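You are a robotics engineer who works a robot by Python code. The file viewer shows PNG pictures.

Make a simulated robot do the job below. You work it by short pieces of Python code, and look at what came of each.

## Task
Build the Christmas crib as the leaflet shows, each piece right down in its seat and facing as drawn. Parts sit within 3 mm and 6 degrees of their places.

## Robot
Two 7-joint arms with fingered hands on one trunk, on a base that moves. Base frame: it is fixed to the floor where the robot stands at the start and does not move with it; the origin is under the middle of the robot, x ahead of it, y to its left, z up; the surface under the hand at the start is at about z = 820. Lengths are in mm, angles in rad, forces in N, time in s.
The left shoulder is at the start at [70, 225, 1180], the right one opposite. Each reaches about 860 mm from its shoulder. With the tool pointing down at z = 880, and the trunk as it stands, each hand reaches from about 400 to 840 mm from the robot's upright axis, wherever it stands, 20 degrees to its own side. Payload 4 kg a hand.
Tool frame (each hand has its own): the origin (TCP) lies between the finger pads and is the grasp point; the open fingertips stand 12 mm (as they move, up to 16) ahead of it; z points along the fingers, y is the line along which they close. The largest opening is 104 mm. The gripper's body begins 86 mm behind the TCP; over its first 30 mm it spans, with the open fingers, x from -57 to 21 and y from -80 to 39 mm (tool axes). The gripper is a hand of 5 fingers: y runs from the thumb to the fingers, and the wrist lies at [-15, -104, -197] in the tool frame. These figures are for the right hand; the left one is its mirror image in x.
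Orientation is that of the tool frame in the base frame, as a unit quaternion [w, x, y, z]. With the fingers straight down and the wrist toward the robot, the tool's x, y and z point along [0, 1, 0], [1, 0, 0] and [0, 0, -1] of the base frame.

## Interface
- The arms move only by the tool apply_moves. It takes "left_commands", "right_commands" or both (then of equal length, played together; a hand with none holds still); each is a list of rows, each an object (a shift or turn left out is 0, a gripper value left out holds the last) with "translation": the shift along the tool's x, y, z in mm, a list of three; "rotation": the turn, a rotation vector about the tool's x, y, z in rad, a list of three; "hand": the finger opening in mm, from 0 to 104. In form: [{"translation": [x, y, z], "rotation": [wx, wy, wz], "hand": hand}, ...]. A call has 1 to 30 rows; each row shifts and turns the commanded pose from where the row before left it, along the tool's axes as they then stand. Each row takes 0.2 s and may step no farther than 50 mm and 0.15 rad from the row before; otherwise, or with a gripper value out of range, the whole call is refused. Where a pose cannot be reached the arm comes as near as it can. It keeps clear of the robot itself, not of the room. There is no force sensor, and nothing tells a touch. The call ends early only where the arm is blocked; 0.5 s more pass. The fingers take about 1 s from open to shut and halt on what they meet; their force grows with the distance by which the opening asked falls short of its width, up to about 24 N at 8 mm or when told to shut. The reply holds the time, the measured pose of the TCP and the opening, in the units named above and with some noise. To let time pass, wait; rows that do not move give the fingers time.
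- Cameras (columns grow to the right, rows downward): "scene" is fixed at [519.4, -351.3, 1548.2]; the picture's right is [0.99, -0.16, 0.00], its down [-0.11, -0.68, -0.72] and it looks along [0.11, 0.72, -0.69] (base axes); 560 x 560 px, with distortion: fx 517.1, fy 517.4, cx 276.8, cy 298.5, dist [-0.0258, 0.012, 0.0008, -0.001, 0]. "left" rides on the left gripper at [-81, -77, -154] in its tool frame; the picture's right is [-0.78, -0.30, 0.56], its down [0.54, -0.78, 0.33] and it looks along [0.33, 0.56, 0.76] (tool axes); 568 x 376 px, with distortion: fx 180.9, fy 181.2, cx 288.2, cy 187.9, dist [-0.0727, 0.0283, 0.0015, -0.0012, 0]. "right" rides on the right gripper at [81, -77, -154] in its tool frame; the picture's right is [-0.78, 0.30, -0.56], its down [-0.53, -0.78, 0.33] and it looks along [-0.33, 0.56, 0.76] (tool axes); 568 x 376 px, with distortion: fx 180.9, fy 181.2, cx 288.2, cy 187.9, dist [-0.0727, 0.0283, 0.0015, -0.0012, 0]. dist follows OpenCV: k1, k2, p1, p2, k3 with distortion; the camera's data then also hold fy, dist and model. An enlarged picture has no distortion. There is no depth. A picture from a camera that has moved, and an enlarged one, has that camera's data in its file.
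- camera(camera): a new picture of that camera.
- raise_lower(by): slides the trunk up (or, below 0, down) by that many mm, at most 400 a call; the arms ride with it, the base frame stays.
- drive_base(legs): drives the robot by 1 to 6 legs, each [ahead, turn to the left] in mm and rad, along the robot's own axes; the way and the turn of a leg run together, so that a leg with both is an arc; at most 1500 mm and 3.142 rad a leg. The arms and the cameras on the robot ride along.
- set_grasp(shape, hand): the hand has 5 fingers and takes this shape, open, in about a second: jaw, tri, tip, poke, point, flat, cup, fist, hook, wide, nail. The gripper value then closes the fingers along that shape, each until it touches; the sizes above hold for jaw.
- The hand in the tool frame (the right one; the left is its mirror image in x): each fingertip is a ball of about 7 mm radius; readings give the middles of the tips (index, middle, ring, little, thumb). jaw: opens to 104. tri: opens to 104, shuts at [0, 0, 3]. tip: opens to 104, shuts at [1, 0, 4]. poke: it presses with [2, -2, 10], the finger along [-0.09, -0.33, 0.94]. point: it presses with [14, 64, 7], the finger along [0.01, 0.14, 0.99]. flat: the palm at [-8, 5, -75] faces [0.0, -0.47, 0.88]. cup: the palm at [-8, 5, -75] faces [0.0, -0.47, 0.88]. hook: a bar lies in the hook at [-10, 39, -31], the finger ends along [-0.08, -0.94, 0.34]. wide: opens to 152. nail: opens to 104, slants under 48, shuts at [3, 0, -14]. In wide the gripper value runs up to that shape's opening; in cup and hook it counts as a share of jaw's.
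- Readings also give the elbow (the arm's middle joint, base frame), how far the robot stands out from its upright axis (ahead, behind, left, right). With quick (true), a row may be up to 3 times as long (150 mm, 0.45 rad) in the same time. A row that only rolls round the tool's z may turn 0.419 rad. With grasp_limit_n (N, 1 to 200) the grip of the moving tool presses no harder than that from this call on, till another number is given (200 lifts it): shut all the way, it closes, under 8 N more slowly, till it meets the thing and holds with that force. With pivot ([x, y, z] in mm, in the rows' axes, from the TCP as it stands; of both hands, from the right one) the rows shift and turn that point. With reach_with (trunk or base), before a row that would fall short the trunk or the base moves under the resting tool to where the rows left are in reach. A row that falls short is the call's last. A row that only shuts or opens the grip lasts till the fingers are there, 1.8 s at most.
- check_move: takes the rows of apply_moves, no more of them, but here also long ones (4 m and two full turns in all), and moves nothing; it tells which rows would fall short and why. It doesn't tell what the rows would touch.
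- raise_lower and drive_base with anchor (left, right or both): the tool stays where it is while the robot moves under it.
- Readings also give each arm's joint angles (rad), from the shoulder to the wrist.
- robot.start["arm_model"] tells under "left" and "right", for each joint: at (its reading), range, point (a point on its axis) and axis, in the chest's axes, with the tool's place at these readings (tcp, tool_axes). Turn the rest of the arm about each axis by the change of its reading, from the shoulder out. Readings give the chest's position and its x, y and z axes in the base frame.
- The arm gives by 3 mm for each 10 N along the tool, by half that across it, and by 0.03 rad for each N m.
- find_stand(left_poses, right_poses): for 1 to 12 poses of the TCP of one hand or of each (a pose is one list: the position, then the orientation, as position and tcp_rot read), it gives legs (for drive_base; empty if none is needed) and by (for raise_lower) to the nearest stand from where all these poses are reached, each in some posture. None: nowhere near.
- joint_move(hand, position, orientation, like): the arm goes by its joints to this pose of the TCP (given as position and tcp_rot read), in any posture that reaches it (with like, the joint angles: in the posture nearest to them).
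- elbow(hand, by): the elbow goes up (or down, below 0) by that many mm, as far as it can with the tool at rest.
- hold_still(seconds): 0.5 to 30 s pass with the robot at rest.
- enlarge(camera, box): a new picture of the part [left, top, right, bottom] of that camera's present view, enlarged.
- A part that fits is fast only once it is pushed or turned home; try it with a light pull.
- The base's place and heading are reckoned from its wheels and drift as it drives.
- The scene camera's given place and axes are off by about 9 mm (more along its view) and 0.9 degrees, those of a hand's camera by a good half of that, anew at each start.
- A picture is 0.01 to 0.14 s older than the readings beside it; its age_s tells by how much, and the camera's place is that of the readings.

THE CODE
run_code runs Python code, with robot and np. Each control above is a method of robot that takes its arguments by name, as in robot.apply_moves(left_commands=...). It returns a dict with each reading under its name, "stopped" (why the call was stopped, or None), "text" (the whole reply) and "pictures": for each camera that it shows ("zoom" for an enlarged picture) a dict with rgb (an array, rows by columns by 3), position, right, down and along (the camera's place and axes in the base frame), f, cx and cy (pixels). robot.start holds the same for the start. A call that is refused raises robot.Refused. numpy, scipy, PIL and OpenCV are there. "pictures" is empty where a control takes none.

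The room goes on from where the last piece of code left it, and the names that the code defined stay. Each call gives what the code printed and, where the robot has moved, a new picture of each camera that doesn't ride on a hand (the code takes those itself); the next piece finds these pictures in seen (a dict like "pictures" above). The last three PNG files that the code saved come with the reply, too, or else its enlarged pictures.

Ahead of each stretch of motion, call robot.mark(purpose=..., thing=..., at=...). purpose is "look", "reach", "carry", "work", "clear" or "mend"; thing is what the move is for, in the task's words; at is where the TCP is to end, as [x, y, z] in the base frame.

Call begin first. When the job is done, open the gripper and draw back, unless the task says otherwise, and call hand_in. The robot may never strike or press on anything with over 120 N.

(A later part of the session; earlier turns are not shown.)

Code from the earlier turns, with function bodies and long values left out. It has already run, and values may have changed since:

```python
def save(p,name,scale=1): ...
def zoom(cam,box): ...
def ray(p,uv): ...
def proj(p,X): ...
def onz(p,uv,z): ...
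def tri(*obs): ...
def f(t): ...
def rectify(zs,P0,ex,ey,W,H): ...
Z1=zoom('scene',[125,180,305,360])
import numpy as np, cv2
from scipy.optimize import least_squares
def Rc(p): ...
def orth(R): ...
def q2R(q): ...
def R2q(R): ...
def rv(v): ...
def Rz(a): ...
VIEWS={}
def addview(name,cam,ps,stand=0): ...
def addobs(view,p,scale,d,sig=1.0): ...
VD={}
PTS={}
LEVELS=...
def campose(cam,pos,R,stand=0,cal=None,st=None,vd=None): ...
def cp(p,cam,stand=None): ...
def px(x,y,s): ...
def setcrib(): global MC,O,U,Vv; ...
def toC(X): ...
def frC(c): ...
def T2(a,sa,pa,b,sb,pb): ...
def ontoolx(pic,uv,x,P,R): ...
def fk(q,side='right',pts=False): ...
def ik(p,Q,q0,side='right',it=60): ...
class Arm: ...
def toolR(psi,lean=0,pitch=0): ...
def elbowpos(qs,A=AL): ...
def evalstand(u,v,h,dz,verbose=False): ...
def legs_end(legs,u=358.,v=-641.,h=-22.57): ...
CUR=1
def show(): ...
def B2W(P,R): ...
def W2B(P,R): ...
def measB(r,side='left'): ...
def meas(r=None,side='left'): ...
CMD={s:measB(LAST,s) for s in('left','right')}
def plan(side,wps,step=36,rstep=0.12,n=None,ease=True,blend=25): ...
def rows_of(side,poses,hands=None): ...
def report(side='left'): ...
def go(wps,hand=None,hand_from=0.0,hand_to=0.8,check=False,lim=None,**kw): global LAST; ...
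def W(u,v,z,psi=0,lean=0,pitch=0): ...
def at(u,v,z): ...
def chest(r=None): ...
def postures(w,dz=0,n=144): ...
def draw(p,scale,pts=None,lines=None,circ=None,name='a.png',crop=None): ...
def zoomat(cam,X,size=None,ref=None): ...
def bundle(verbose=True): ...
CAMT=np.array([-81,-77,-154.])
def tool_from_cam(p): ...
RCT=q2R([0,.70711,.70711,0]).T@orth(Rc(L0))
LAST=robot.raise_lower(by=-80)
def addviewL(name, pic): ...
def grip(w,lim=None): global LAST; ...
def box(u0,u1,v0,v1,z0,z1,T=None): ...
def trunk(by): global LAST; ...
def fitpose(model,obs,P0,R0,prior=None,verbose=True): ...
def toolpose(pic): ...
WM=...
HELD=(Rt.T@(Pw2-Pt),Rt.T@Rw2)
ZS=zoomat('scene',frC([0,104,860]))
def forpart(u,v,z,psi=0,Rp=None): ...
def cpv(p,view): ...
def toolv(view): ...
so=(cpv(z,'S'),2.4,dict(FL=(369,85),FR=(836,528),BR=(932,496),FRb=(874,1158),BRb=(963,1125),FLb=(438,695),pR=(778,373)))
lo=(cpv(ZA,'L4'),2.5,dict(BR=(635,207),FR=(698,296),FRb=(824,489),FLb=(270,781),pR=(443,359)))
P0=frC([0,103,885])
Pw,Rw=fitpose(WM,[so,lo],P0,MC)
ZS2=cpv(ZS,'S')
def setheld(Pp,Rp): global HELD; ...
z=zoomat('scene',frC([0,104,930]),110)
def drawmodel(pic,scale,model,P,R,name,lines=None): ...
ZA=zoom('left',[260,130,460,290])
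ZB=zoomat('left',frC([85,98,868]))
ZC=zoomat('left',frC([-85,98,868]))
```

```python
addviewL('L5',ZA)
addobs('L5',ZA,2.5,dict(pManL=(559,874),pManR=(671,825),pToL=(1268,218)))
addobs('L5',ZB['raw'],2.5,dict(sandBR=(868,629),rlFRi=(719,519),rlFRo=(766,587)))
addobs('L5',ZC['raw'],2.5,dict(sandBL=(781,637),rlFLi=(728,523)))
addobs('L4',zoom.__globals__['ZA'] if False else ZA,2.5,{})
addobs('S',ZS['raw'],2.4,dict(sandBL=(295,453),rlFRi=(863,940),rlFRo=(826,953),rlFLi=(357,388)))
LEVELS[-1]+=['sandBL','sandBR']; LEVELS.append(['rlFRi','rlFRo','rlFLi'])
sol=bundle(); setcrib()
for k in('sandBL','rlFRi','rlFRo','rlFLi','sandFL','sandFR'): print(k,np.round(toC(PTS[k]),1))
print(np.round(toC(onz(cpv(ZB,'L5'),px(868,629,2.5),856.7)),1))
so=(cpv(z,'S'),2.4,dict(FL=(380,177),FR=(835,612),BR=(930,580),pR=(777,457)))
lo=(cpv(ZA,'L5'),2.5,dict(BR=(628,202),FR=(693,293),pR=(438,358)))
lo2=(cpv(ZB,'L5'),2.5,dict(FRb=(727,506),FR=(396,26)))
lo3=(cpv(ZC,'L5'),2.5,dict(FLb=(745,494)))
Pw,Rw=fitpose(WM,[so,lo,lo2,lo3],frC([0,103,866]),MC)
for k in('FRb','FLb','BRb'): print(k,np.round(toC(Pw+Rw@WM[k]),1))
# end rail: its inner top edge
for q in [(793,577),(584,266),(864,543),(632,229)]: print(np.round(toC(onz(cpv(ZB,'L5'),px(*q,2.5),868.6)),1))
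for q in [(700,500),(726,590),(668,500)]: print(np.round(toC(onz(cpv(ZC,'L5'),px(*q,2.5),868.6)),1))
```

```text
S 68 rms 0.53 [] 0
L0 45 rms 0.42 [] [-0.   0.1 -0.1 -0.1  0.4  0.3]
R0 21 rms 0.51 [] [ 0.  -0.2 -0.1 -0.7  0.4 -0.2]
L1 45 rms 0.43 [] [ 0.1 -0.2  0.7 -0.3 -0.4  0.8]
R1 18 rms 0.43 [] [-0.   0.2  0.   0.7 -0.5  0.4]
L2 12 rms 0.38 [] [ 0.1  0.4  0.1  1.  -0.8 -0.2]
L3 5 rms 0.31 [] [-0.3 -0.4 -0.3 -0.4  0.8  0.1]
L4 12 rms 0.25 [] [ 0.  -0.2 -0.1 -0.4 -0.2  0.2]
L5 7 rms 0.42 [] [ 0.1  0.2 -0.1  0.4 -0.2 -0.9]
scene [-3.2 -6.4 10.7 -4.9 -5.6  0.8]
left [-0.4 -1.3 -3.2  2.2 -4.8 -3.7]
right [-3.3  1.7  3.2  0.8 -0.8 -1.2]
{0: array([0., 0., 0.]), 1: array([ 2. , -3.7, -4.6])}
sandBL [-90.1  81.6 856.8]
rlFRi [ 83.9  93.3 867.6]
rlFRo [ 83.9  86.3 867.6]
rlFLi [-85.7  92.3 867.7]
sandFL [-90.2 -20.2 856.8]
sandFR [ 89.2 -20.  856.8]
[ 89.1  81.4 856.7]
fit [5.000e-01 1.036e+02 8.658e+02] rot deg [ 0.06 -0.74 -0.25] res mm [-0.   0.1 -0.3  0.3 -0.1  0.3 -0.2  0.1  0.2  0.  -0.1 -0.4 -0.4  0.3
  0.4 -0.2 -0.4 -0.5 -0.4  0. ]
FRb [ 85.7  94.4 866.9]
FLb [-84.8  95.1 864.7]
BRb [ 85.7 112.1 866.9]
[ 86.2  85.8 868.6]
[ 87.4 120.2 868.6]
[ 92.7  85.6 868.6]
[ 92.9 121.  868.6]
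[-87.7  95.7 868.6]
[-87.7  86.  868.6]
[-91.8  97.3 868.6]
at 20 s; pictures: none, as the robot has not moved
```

```python
Rp=MC@rv([0,np.radians(0.25),np.radians(0.15)])
go([forpart(-1.1,103.2,864.5,Rp=Rp),forpart(-1.0,103.2,861,Rp=Rp),forpart(-0.8,103.2,855.3,Rp=Rp)],step=2.5,blend=1)
z=zoomat('scene',frC([0,104,930]),110)
drawmodel(z,2.4,WM,frC([-0.5,103.3,856.8]),MC,'b.png');
ZA=zoom('left',[260,130,460,290]); save(ZA,'a.png',2.5)
```

```text
left TCP [ -1.8 103.4 966.6] err [-2.7 -1.4  4.1] rot err(mrad) [2. 2. 4.] w 11.5 q [ 0.64  2.06 -1.47  1.69  1.71 -0.18  0.33] elbow [ -25. -231. 1370.] chest z 1261.5 stop None
at 22 s; pictures: scene, b.png, a.png
```

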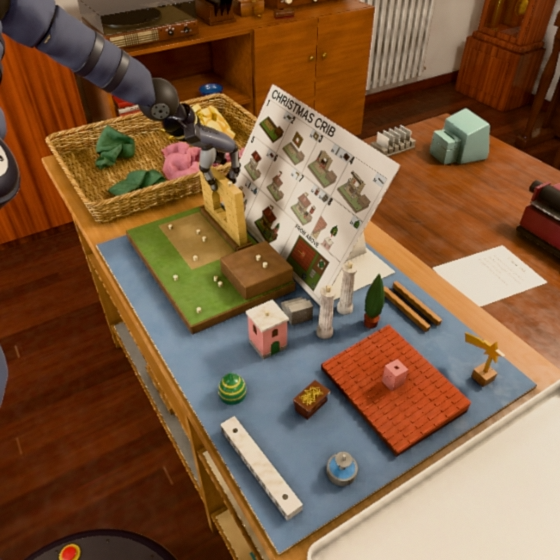

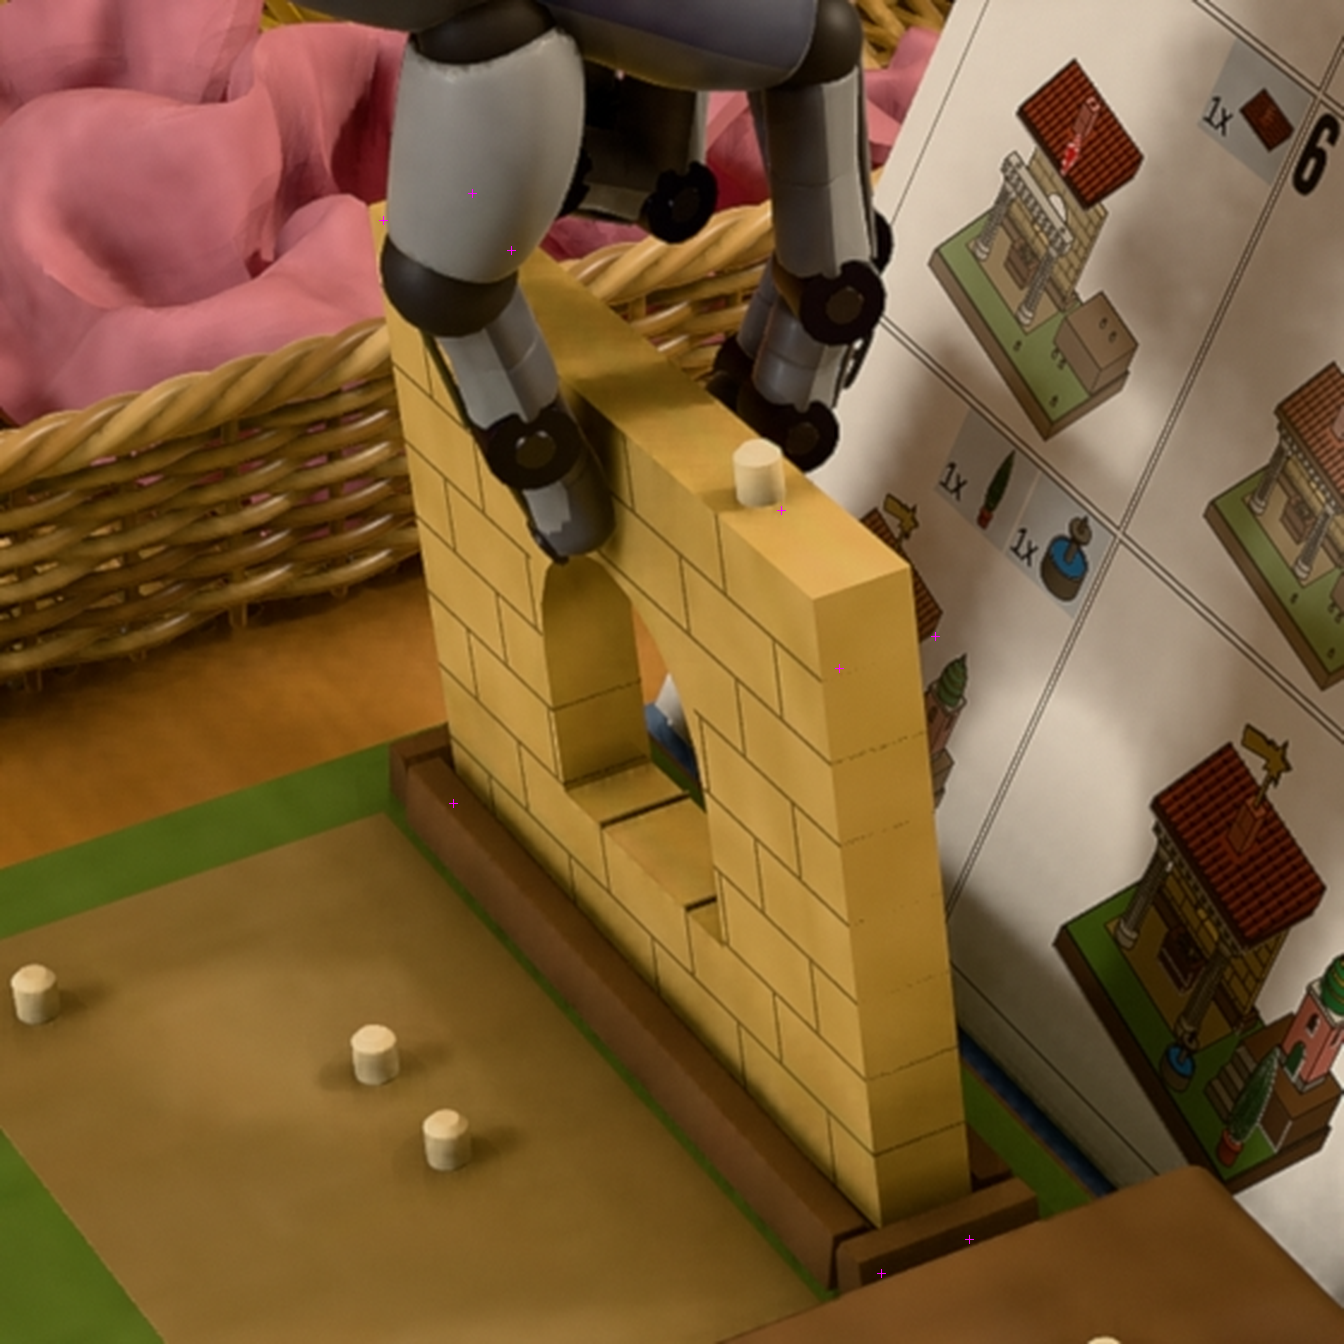

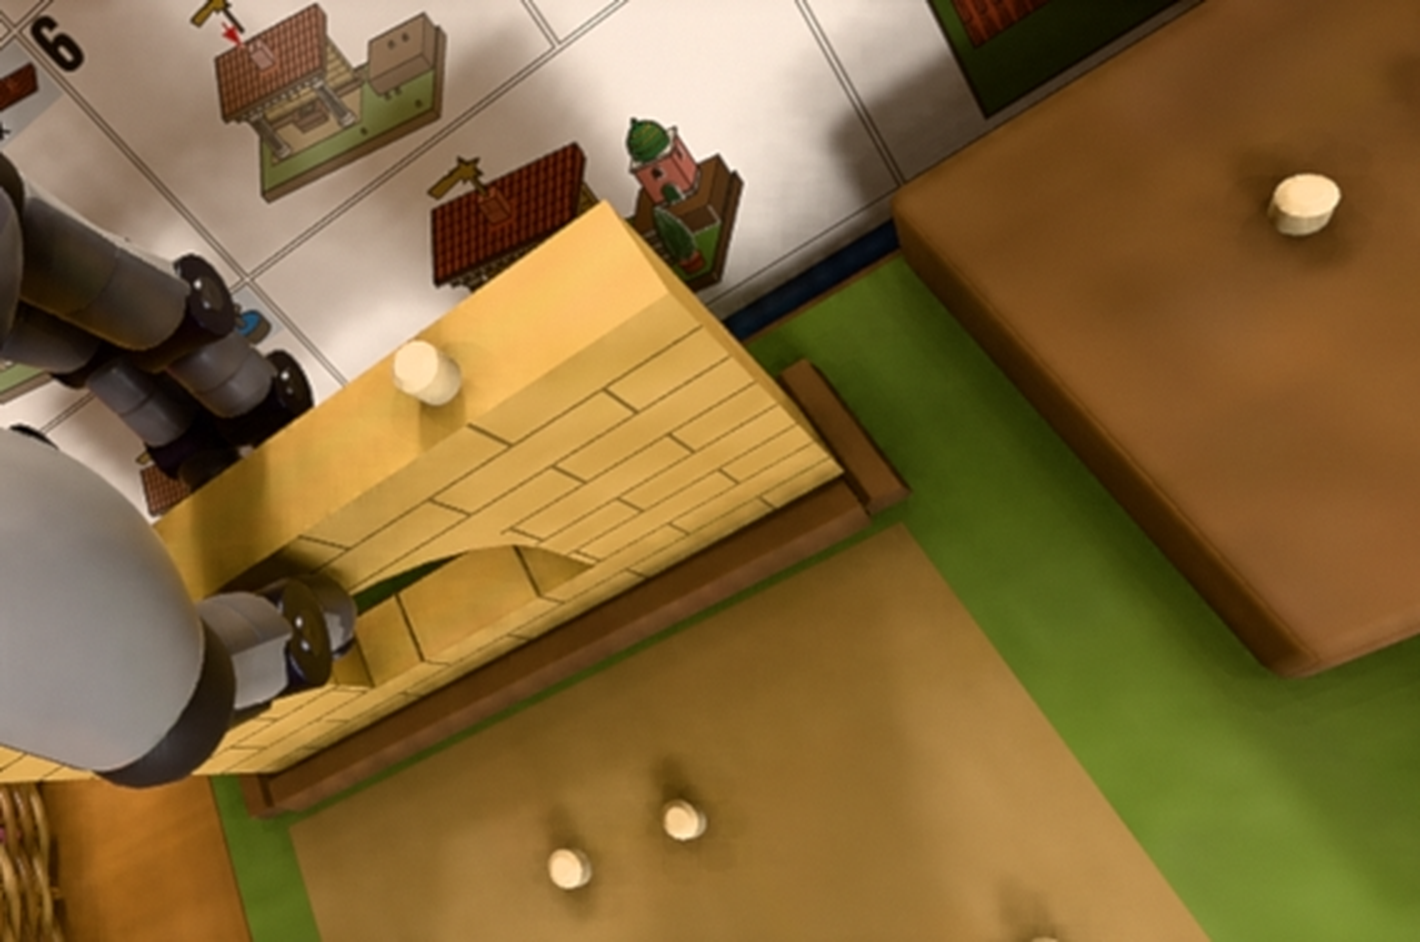

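```python
def localcam(obs,verbose=True):
    """refine the left camera's pose of this rest on known points; obs: (raw pic, scale, dict). Returns function raw->pic"""
    p0=obs[0][0].get('raw',obs[0][0]); P,R=measB(LAST); pos=(np.array(p0['position'])+P+R@CAMT)/2; Q=orth(Rc(p0)+R@RCT)
    def mk(raw,x):
        raw=raw.get('raw',raw); P_,Q_=campose('left',pos,Q,CUR,vd=x); q=dict(raw); q['position']=P_; q['right'],q['down'],q['along']=Q_.T; q['raw']=raw; return q
    def res(x):
        out=[x/np.array([.5,.5,.5,1.5,1.5,1.5])*0.25]
        for raw,s,d in obs:
            if not d: continue
            q=mk(raw,x); X=np.array([PTS[k] for k in d]); uv=np.array([px(*d[k],s) for k in d])
            out.append(((proj(q,X)-uv)*(((X-q['position'])@q['along'])/q['f'])[:,None]).ravel())
        return np.concatenate(out)
    s=least_squares(res,np.zeros(6))
    if verbose: print('cam',np.round(s.x,1),'res',np.round(s.fun[6:],1))
    return lambda raw: mk(raw,s.x)
lc=localcam([(ZA,2.5,dict(pManL=(567,868),pManR=(682,819),pToL=(1307,192),sandBL=(291,827),rlFRi=(839,479)))])
so=(cpv(z,'S'),2.4,dict(FL=(368,206),FR=(813,599),BR=(909,567),pR=(757,451)))
lo=(lc(ZA),2.5,dict(BR=(604,200),FR=(668,292),pR=(415,364),FRb=(843,472)))
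Pw,Rw=fitpose(WM,[so,lo],frC([0,103,862]),MC)
for k in('FRb','FLb','BRb'): print(k,np.round(toC(Pw+Rw@WM[k]),1))
Pt,Rt=meas(); HELD=(Rt.T@(Pw-Pt),Rt.T@Rw)
robot.mark(purpose='mend',thing='wall',at=at(0,104,963))
Rmid=MC@rv([0,np.radians(-2.0),0])
go([forpart(0,103.4,867,Rp=Rmid),forpart(-0.9,103.3,872)],step=3,blend=1.5)
z=zoomat('scene',frC([0,104,930]),110); save(z,'b.png',2.4)
ZA=zoom('left',[260,130,460,290]); save(ZA,'a.png',2.5)
ZB=zoomat('left',frC([85,98,868])); save(ZB,'c.png',2.5)
```

```text
cam [ 0.5  0.2  0.   1.3 -0.7 -1.7] res [-0.1  0.  -0.2 -0.2 -0.1  0.2 -0.1 -0.   0.5 -0.1]
fit [2.000e-01 1.038e+02 8.619e+02] rot deg [ 0.4  -3.24 -0.16] res mm [-0.  -0.1  0.1  0.1  0.1  0.1 -0.1  0.1  0.3  0.   0.  -0.2 -0.6  0.2
  0.1 -0.1]
FRb [ 85.2  94.7 866.7]
FLb [-85.   95.2 857. ]
BRb [ 85.3 112.4 866.8]
left TCP [  3.9 104.7 974.4] err [ 0.8  1.1 -2.2] rot err(mrad) [-4.  1.  2.] w 11.9 q [ 0.55  2.08 -1.39  1.74  1.39 -0.21  0.67] elbow [ -14. -226. 1386.] chest z 1261.0 stop None
at 23 s; pictures: scene, b.png, a.png, c.png
```

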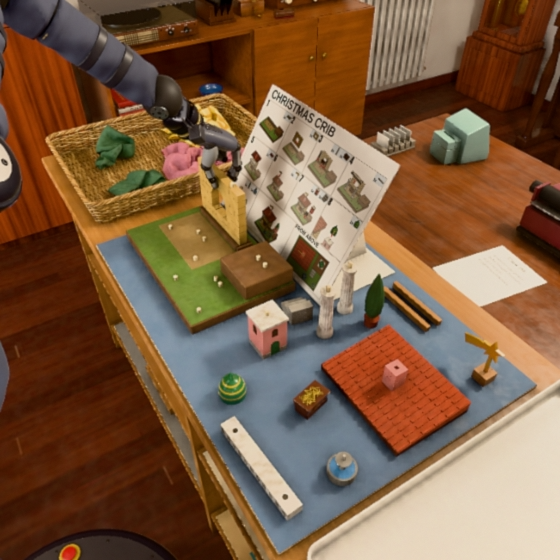

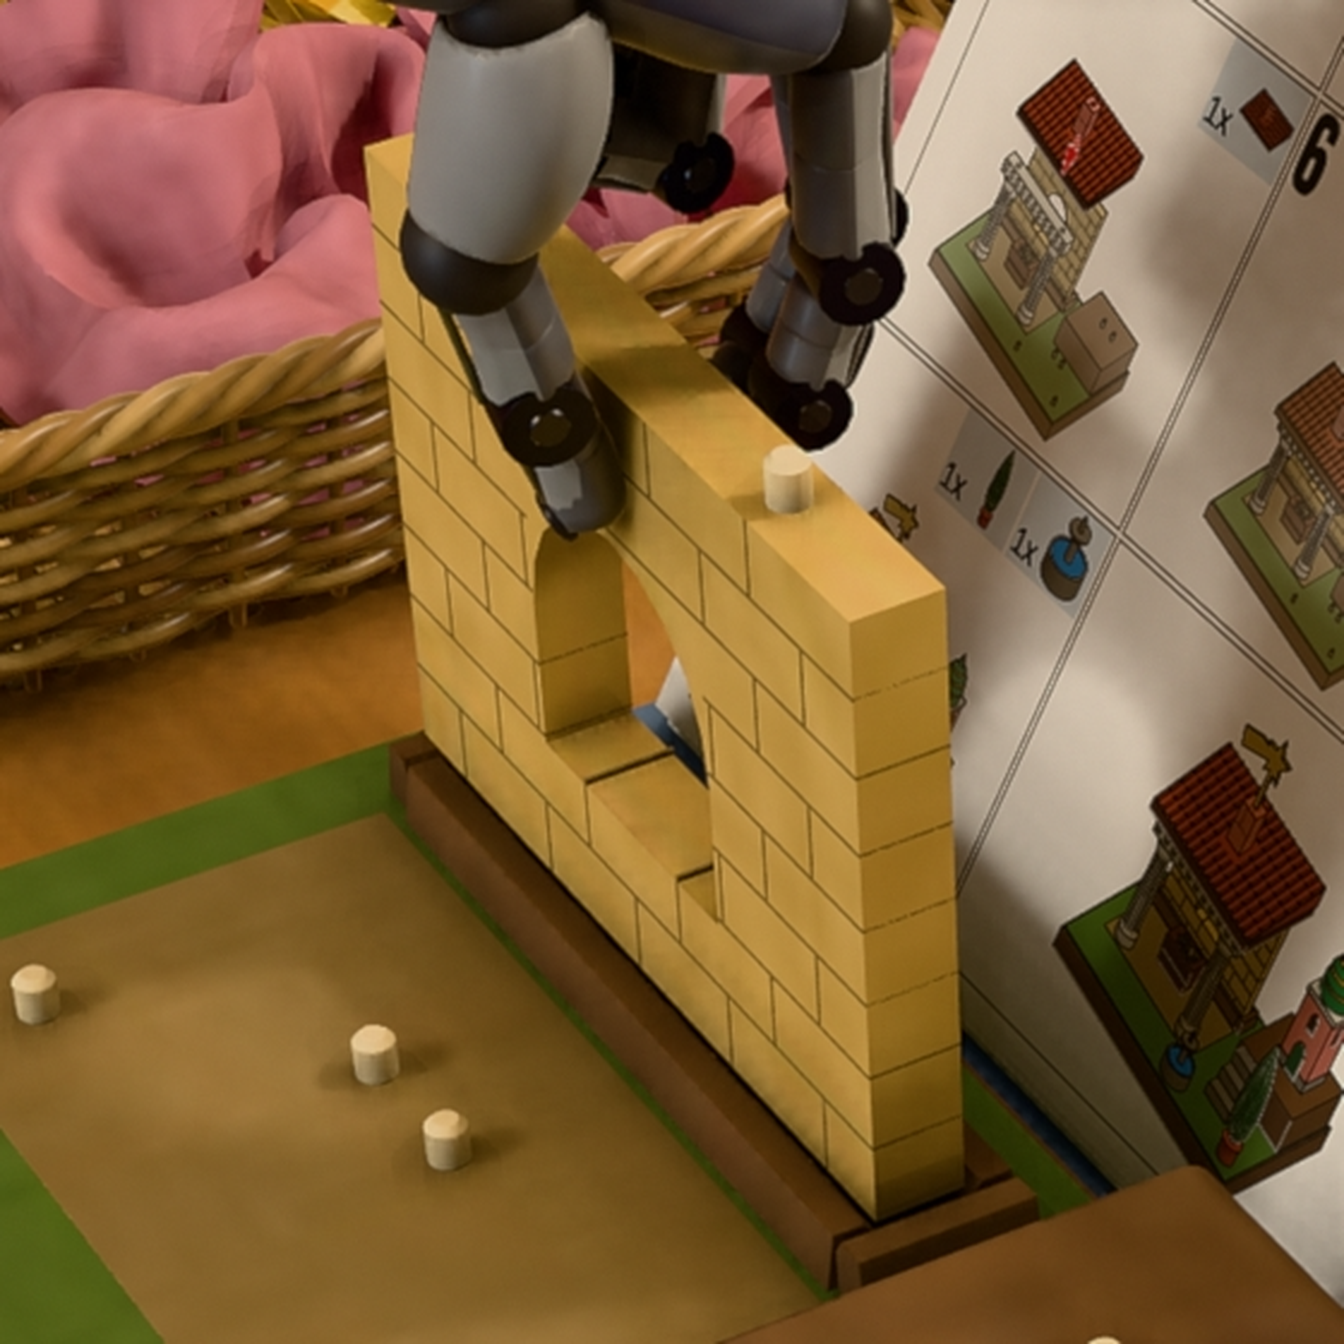

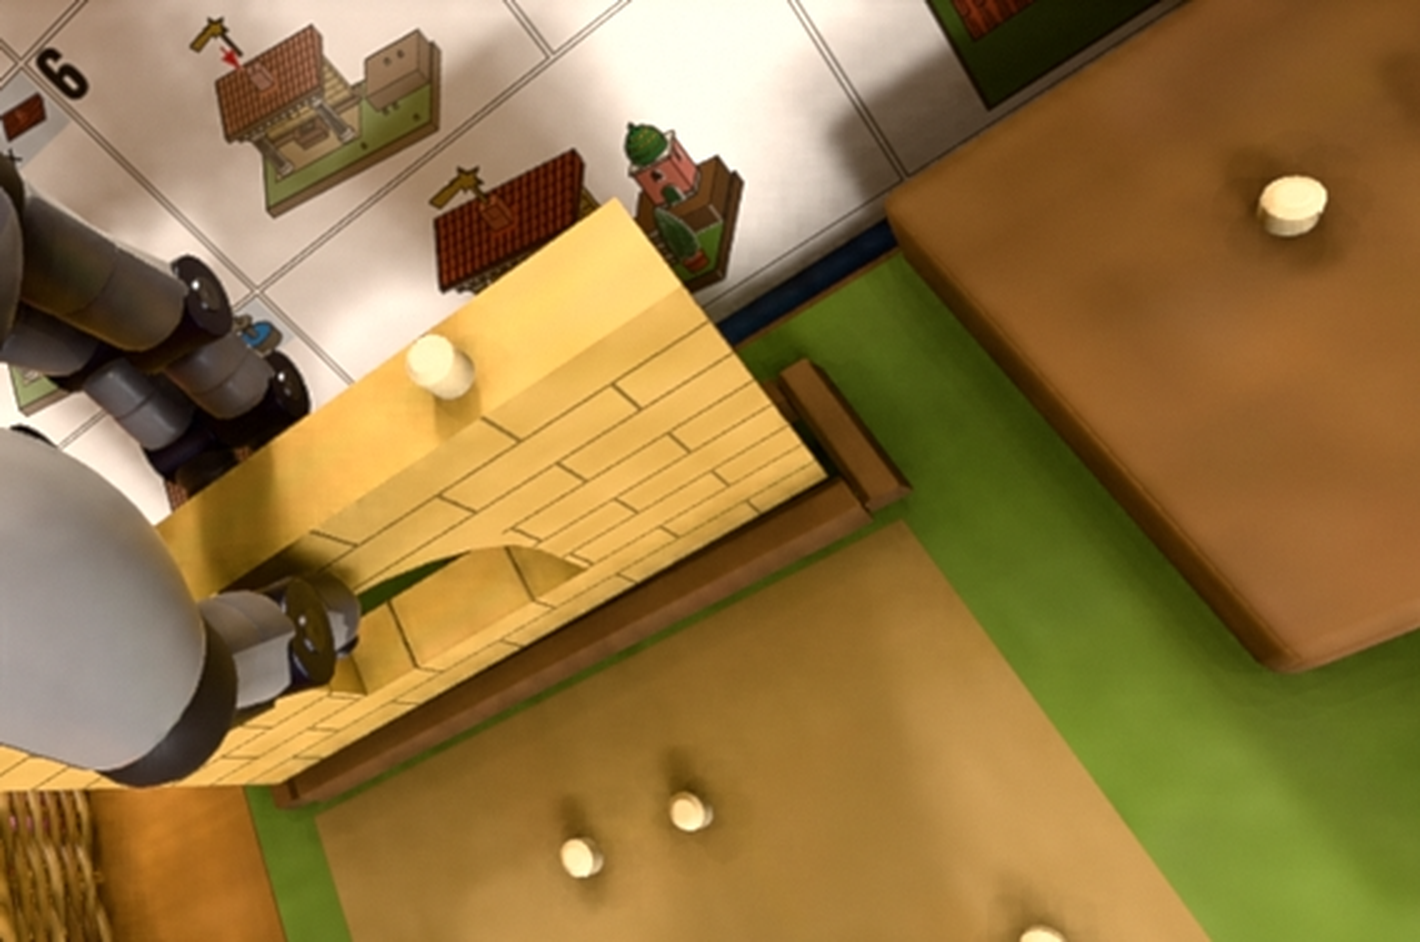

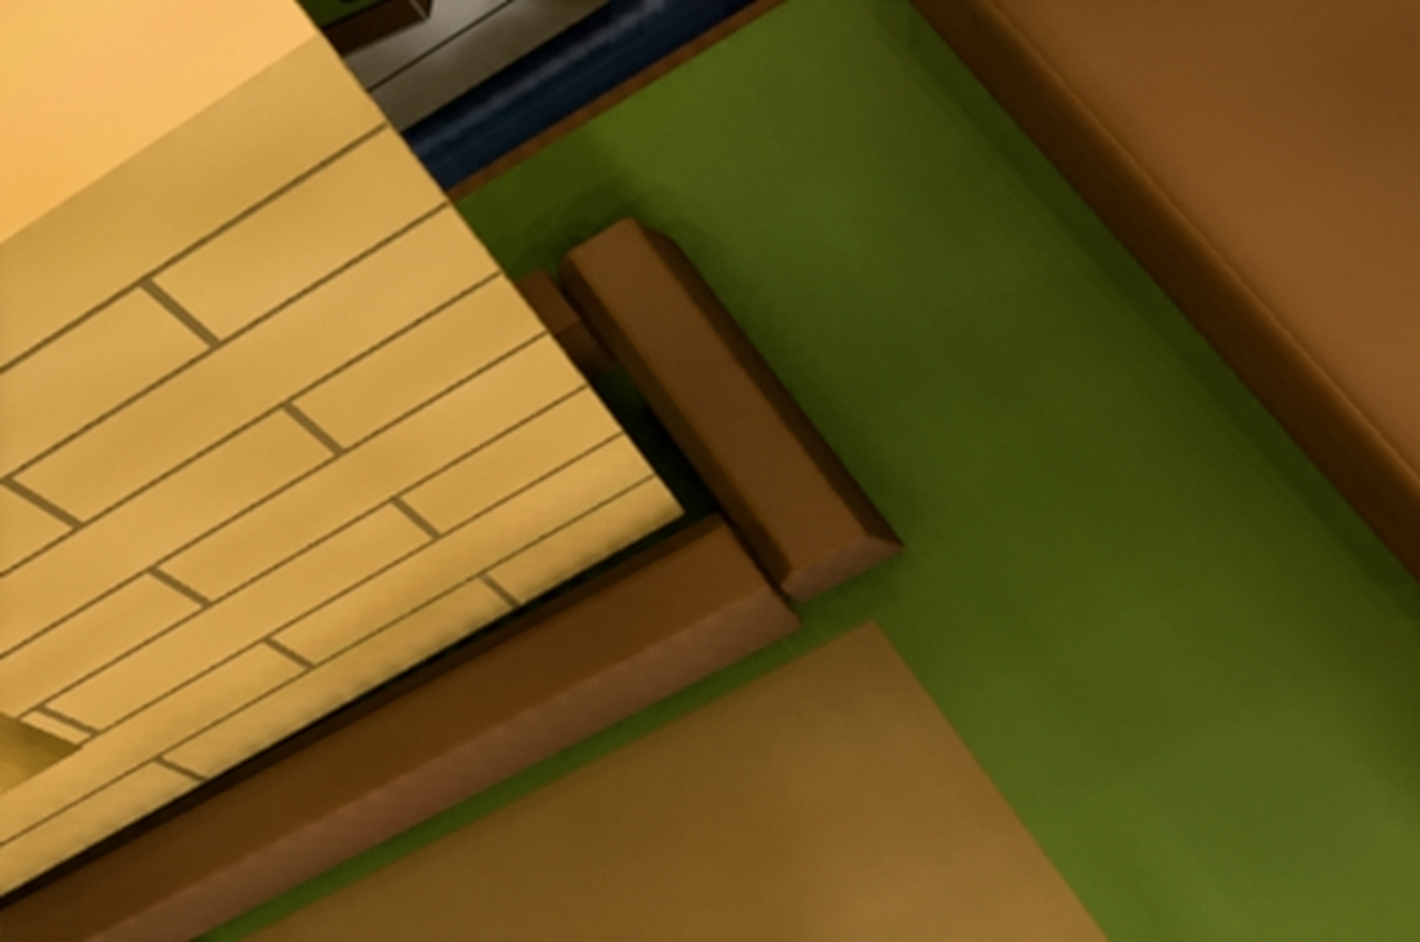

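```python
PTS['sandBR']=frC([89.1,81.4,856.8])
lc=localcam([(ZA,2.5,dict(pManL=(579,858),pManR=(688,811),pToL=(1295,195),sandBL=(316,818))),(ZB,2.5,dict(rlFRi=(719,514),rlFRo=(770,581),sandBR=(874,620)))])
so=(cpv(z,'S'),2.4,dict(FL=(363,147),FR=(849,621),BR=(944,588),pR=(788,460),FRb=(877,1220),FLb=(427,736),BRb=(964,1187)))
lo=(lc(ZA),2.5,dict(BR=(615,197),FR=(683,287),pR=(429,357),FLb=(281,785)))
lo2=(lc(ZB),2.5,dict(FRb=(684,513),FR=(322,35)))
Pw,Rw=fitpose(WM,[so,lo,lo2],frC([0,103,870]),MC)
for k in('FRb','FLb','BRb'): print(k,np.round(toC(Pw+Rw@WM[k]),1))
for q,zz in [((684,513),868.5),((560,268),865.5),((781,588),865.5),((572,257),868),((800,568),868),((719,514),867.7),((546,270),867.7)]: print(q,np.round(toC(onz(lc(ZB),px(*q,2.5),zz)),1))
print(toC(lc(ZB)['position']))
```

```text
cam [-0.3  0.3 -0.1  0.5  0.5 -1.7] res [-0.1  0.1  0.1 -0.1  0.1 -0.1  0.1 -0.3  0.   0.2 -0.4  0.1  0.1  0.1]
fit [ -3.2 102.1 869.4] rot deg [-0.13  2.09  1.49] res mm [ 0.1  0.5  0.1  0.2  0.1  0.2 -0.2 -0.2 -0.1  0.1 -0.5 -0.3 -0.1 -0.1
  0.3  0.2 -0.2 -0.3 -0.3  0.5 -0.5 -0.4  0.6 -0.5 -0.3 -0.2]
FRb [ 82.2  95.5 866.3]
FLb [-88.1  91.1 872.5]
BRb [ 81.8 113.2 866.2]
(684, 513) [ 81.6  94.8 868.5]
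(560, 268) [ 85.2 121.5 865.5]
(781, 588) [ 84.5  85.8 865.5]
(572, 257) [ 86.7 121.  868. ]
(800, 568) [ 86.9  86.  868. ]
(719, 514) [ 84.   93.5 867.7]
(546, 270) [ 84.1 121.3 867.7]
[  94.9111171   28.8436173 1127.2061261]
at 23 s; pictures: none, as the robot has not moved
```

```python
setheld(Pw,Rw)
go([forpart(-0.9,103.3,870.3)],n=2,ease=False)
z=zoomat('scene',frC([0,104,930]),110); save(z,'b.png',2.4)
ZA=zoom('left',[260,130,460,290]); save(ZA,'a.png',2.5)
ZB=zoomat('left',frC([85,98,868])); save(ZB,'c.png',2.5)
```

```text
left TCP [  3.3 103.7 975.8] err [ 1.9 -0.7 -1.9] rot err(mrad) [ 0. -4.  2.] w 11.9 q [ 0.6   2.08 -1.43  1.71  1.72 -0.19  0.32] elbow [ -16. -232. 1379.] chest z 1261.0 stop None
at 24 s; pictures: scene, b.png, a.png, c.png
```

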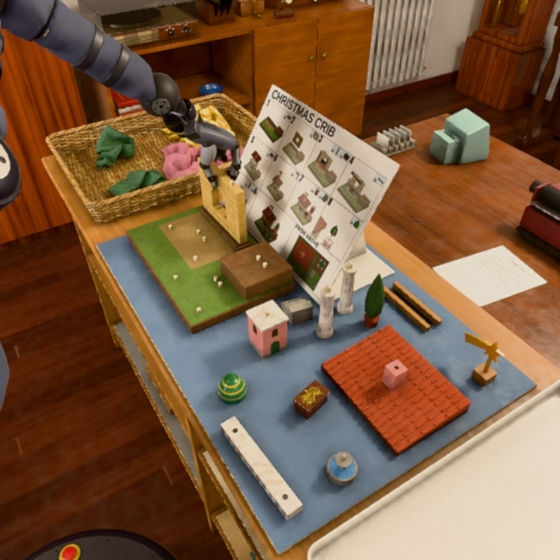

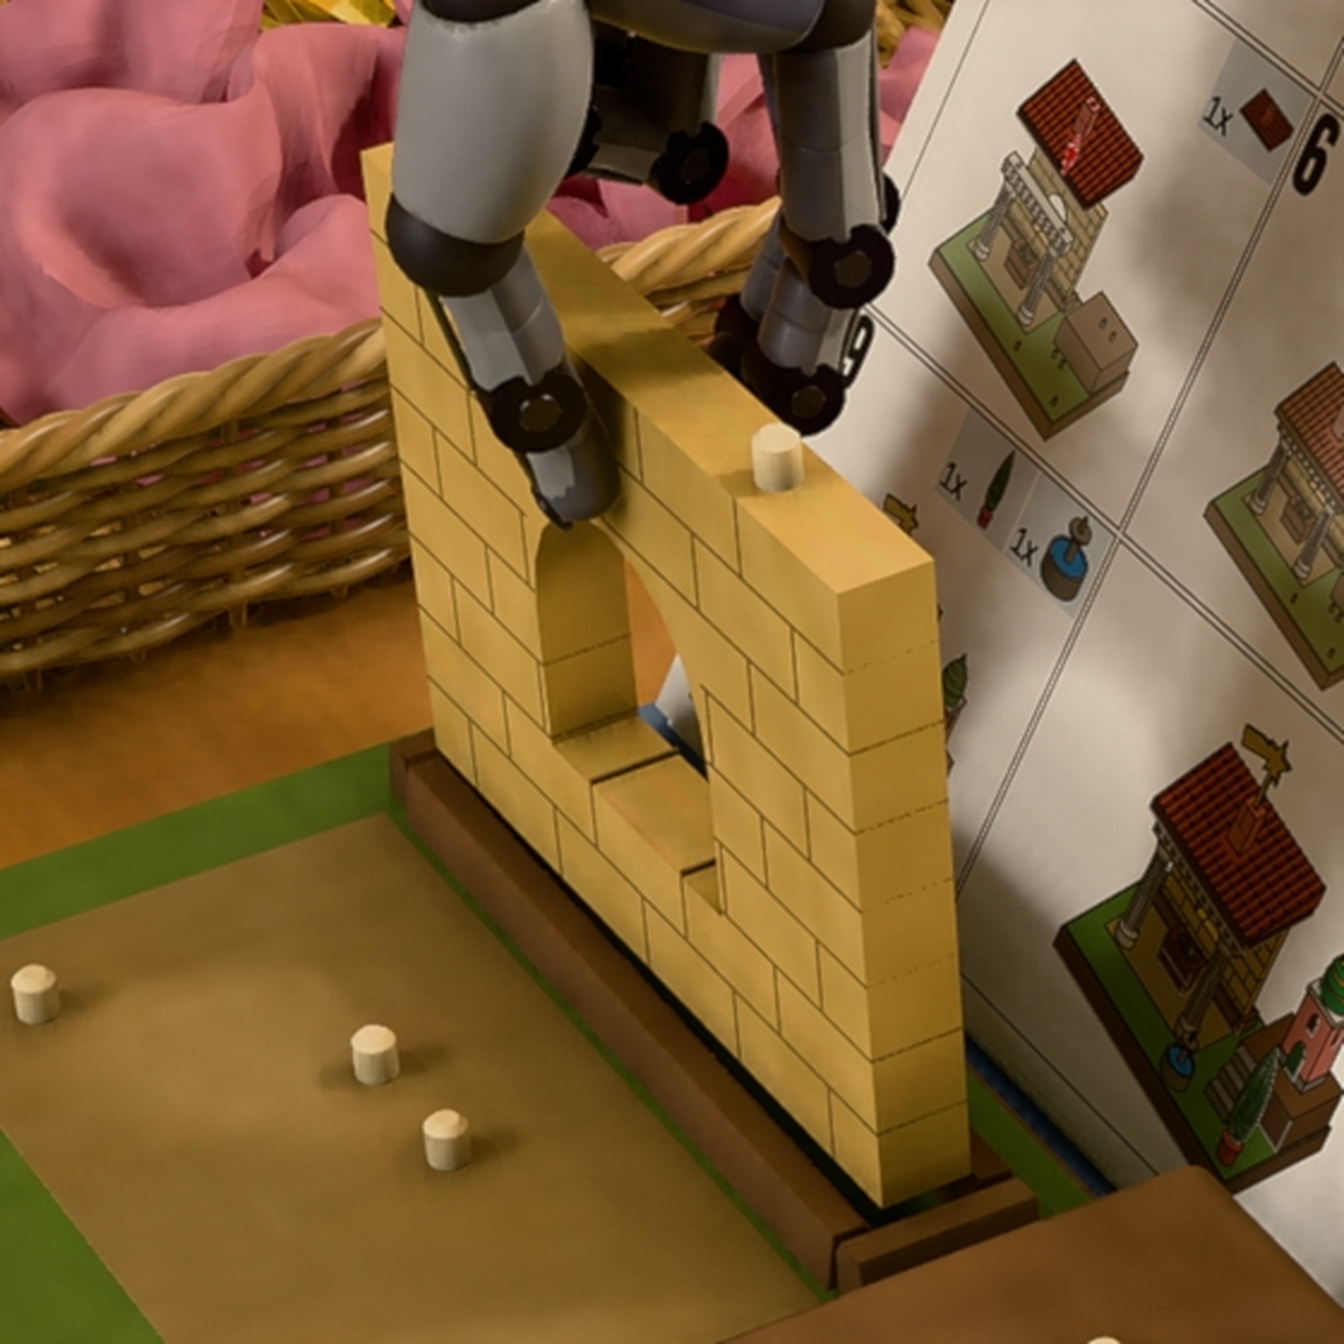

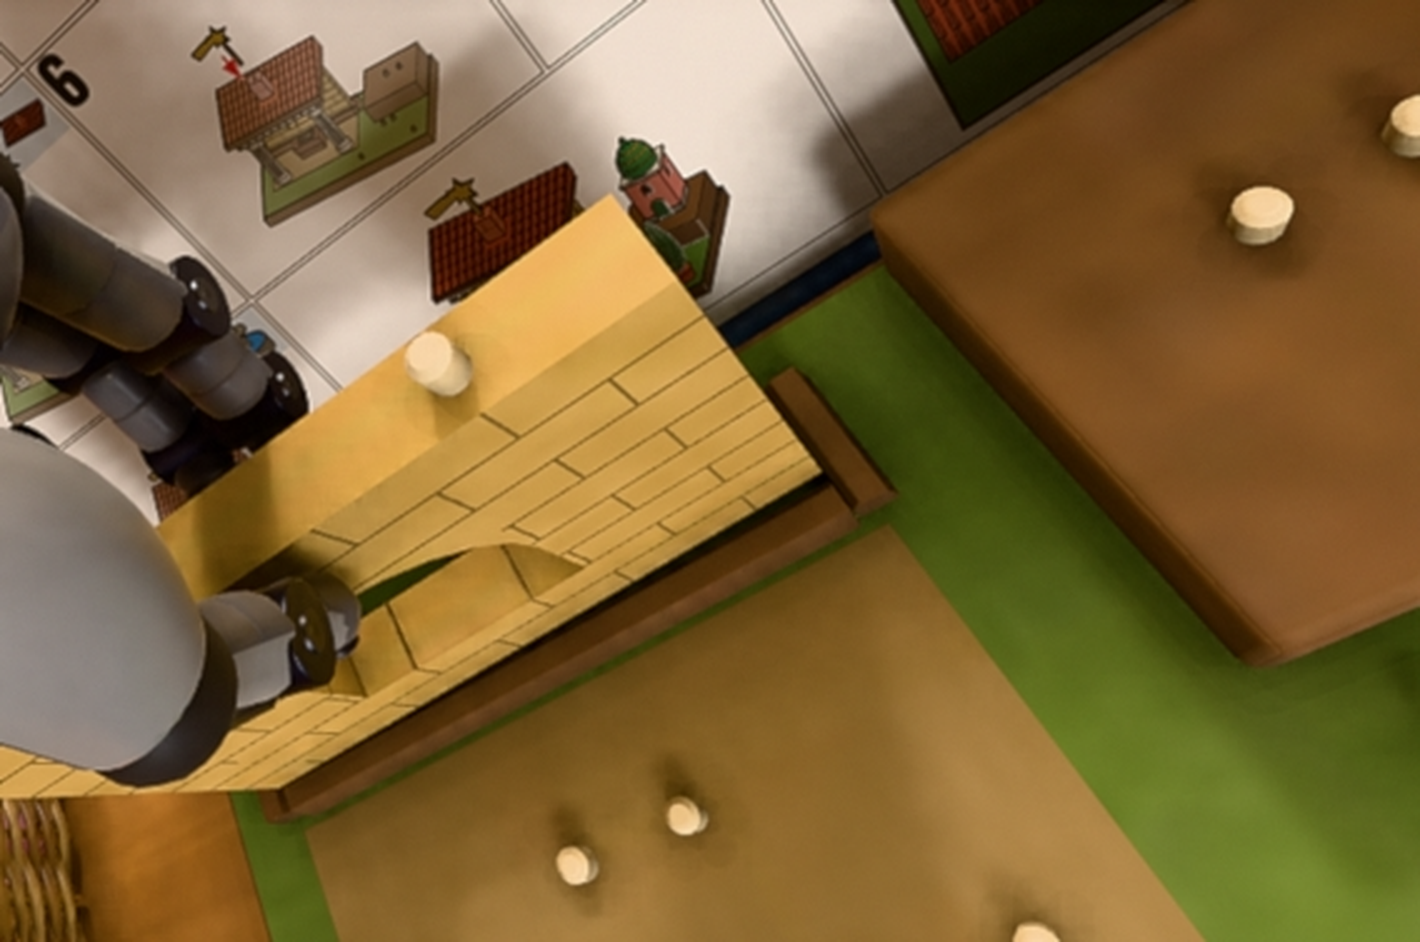

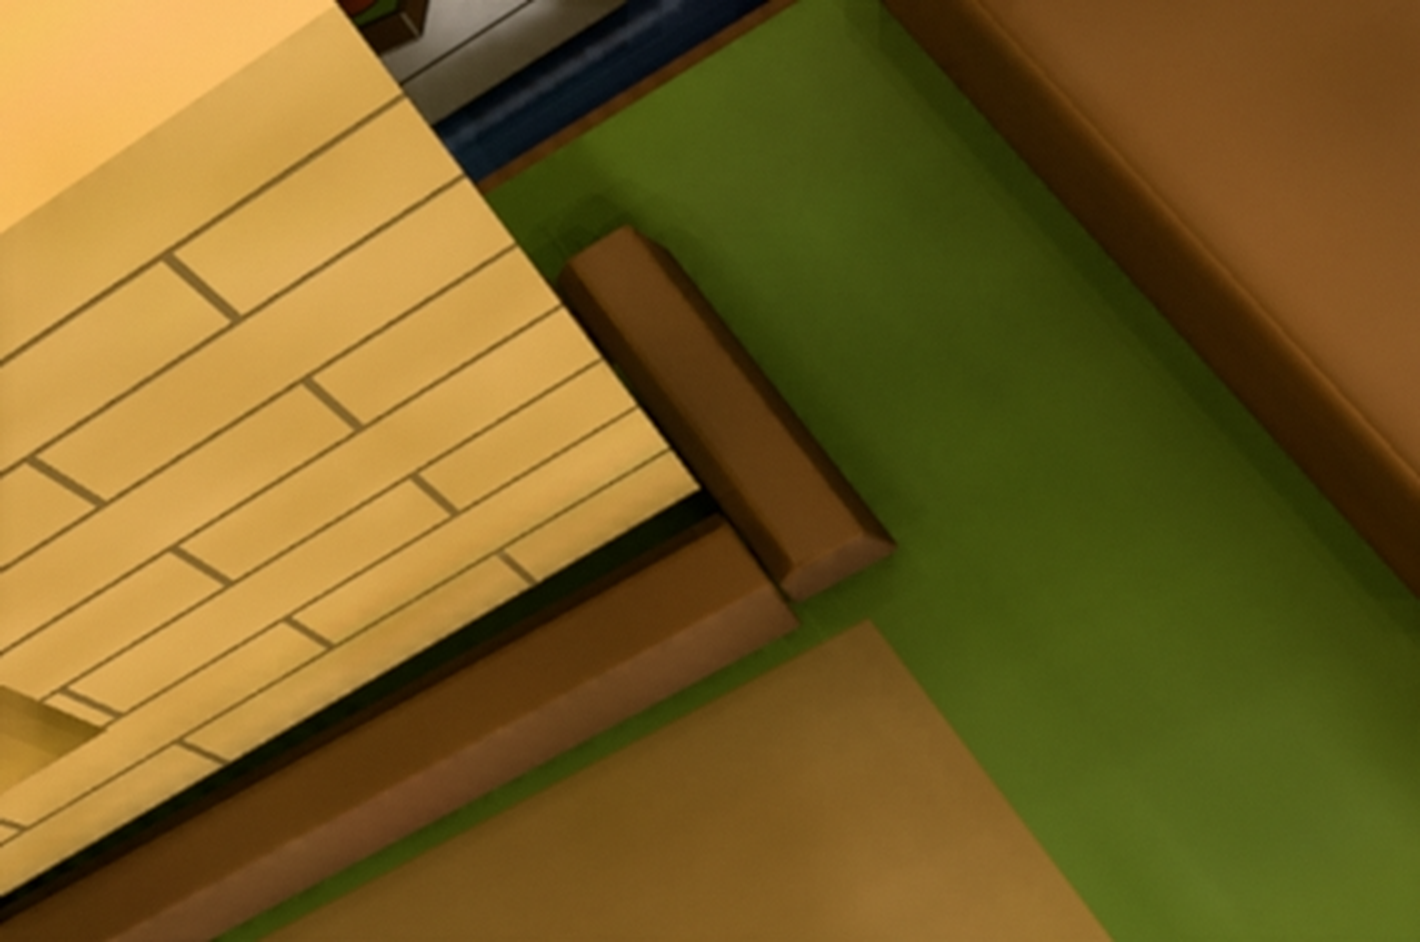

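```python
lc=localcam([(ZA,2.5,dict(pManL=(574,865),pManR=(685,816),pToL=(1263,205),sandBL=(307,828))),(ZB,2.5,dict(rlFRi=(719,517),rlFRo=(767,583),sandBR=(868,620)))])
so=(cpv(z,'S'),2.4,dict(FL=(360,153),FR=(836,595),BR=(932,562),pR=(777,438),FRb=(884,1207),FLb=(439,749),BRb=(971,1173)))
lo=(lc(ZA),2.5,dict(BR=(612,194),FR=(680,282),pR=(427,354),FLb=(276,789)))
lo2=(lc(ZB),2.5,dict(FRb=(700,488),FR=(339,8)))
fitpose(WM,[so],frC([0,103,870]),MC);fitpose(WM,[lo,lo2],frC([0,103,870]),MC)
Pw,Rw=fitpose(WM,[so,lo,lo2],frC([0,103,870]),MC)
for k in('FRb','FLb','BRb'): print(k,np.round(toC(Pw+Rw@WM[k]),1))
print(np.round(toC(onz(lc(ZB),px(700,488,2.5),870.5)),1),np.round(toC(onz(lc(ZB),px(781,588,2.5),865.5)),1),LAST['left_fingertips'])
```

```text
cam [0.1 0.4 0.1 1.6 0.  0.8] res [ 0.  -0.1 -0.4 -0.4  0.   0.2 -0.   0.5  0.1 -0.  -0.  -0.2  0.2 -0. ]
fit [ -1.  103.3 870.3] rot deg [ 0.43 -0.04  1.09] res mm [ 0.2  0.4  0.2 -0.1  0.1 -0.1 -0.4 -0.1 -0.   0.2 -0.1 -0.4  0.1  0.1]
fit [ -1.4 102.8 870.9] rot deg [0.24 0.38 1.13] res mm [ 0.2  0.2 -0.2 -0.3 -0.   0.4 -0.  -0.1 -0.   0.1 -0.  -0.3]
fit [ -1.1 103.1 870.5] rot deg [0.39 0.15 1.15] res mm [ 0.1  0.   0.3  0.1  0.2  0.  -0.3 -0.1 -0.1  0.2 -0.5 -0.8 -0.   0.1
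  0.1  0.3 -0.3 -0.2 -0.1  0.7  0.6 -0.4  0.2 -0.3 -0.1 -0.2]
FRb [ 84.3  95.9 870.3]
FLb [-86.1  92.5 870.7]
BRb [ 84.  113.6 870.4]
[ 84.   95.7 870.5] [ 84.5  85.7 865.5] [[-7.2, 11.5, 4.2], [9.8, 10.8, 4.9], [25.5, -4.6, -66.2], [36.9, -5.2, -69.8], [-0.3, -15.5, 2.9]]
at 24 s; pictures: none, as the robot has not moved
```

```python
robot.mark(purpose='carry',thing='wall',at=at(0,104,963))
setheld(Pw,Rw)
go([forpart(-1.0,103.3,869.5),forpart(-1.0,103.3,863)],n=4,blend=0.5)
z=zoomat('scene',frC([0,104,930]),110); drawmodel(z,2.4,WM,frC([-1,103.3,863]),MC,'b.png');
ZB=zoomat('left',frC([85,98,868])); save(ZB,'c.png',2.5)
```

```text
left TCP [  2.4 105.8 968.4] err [ 1.1  0.5 -1.8] rot err(mrad) [-3.  2. -3.] w 11.9 q [ 0.64  2.06 -1.46  1.69  1.76 -0.21  0.24] elbow [ -22. -231. 1372.] chest z 1261.0 stop None
at 25 s; pictures: scene, b.png, c.png
```

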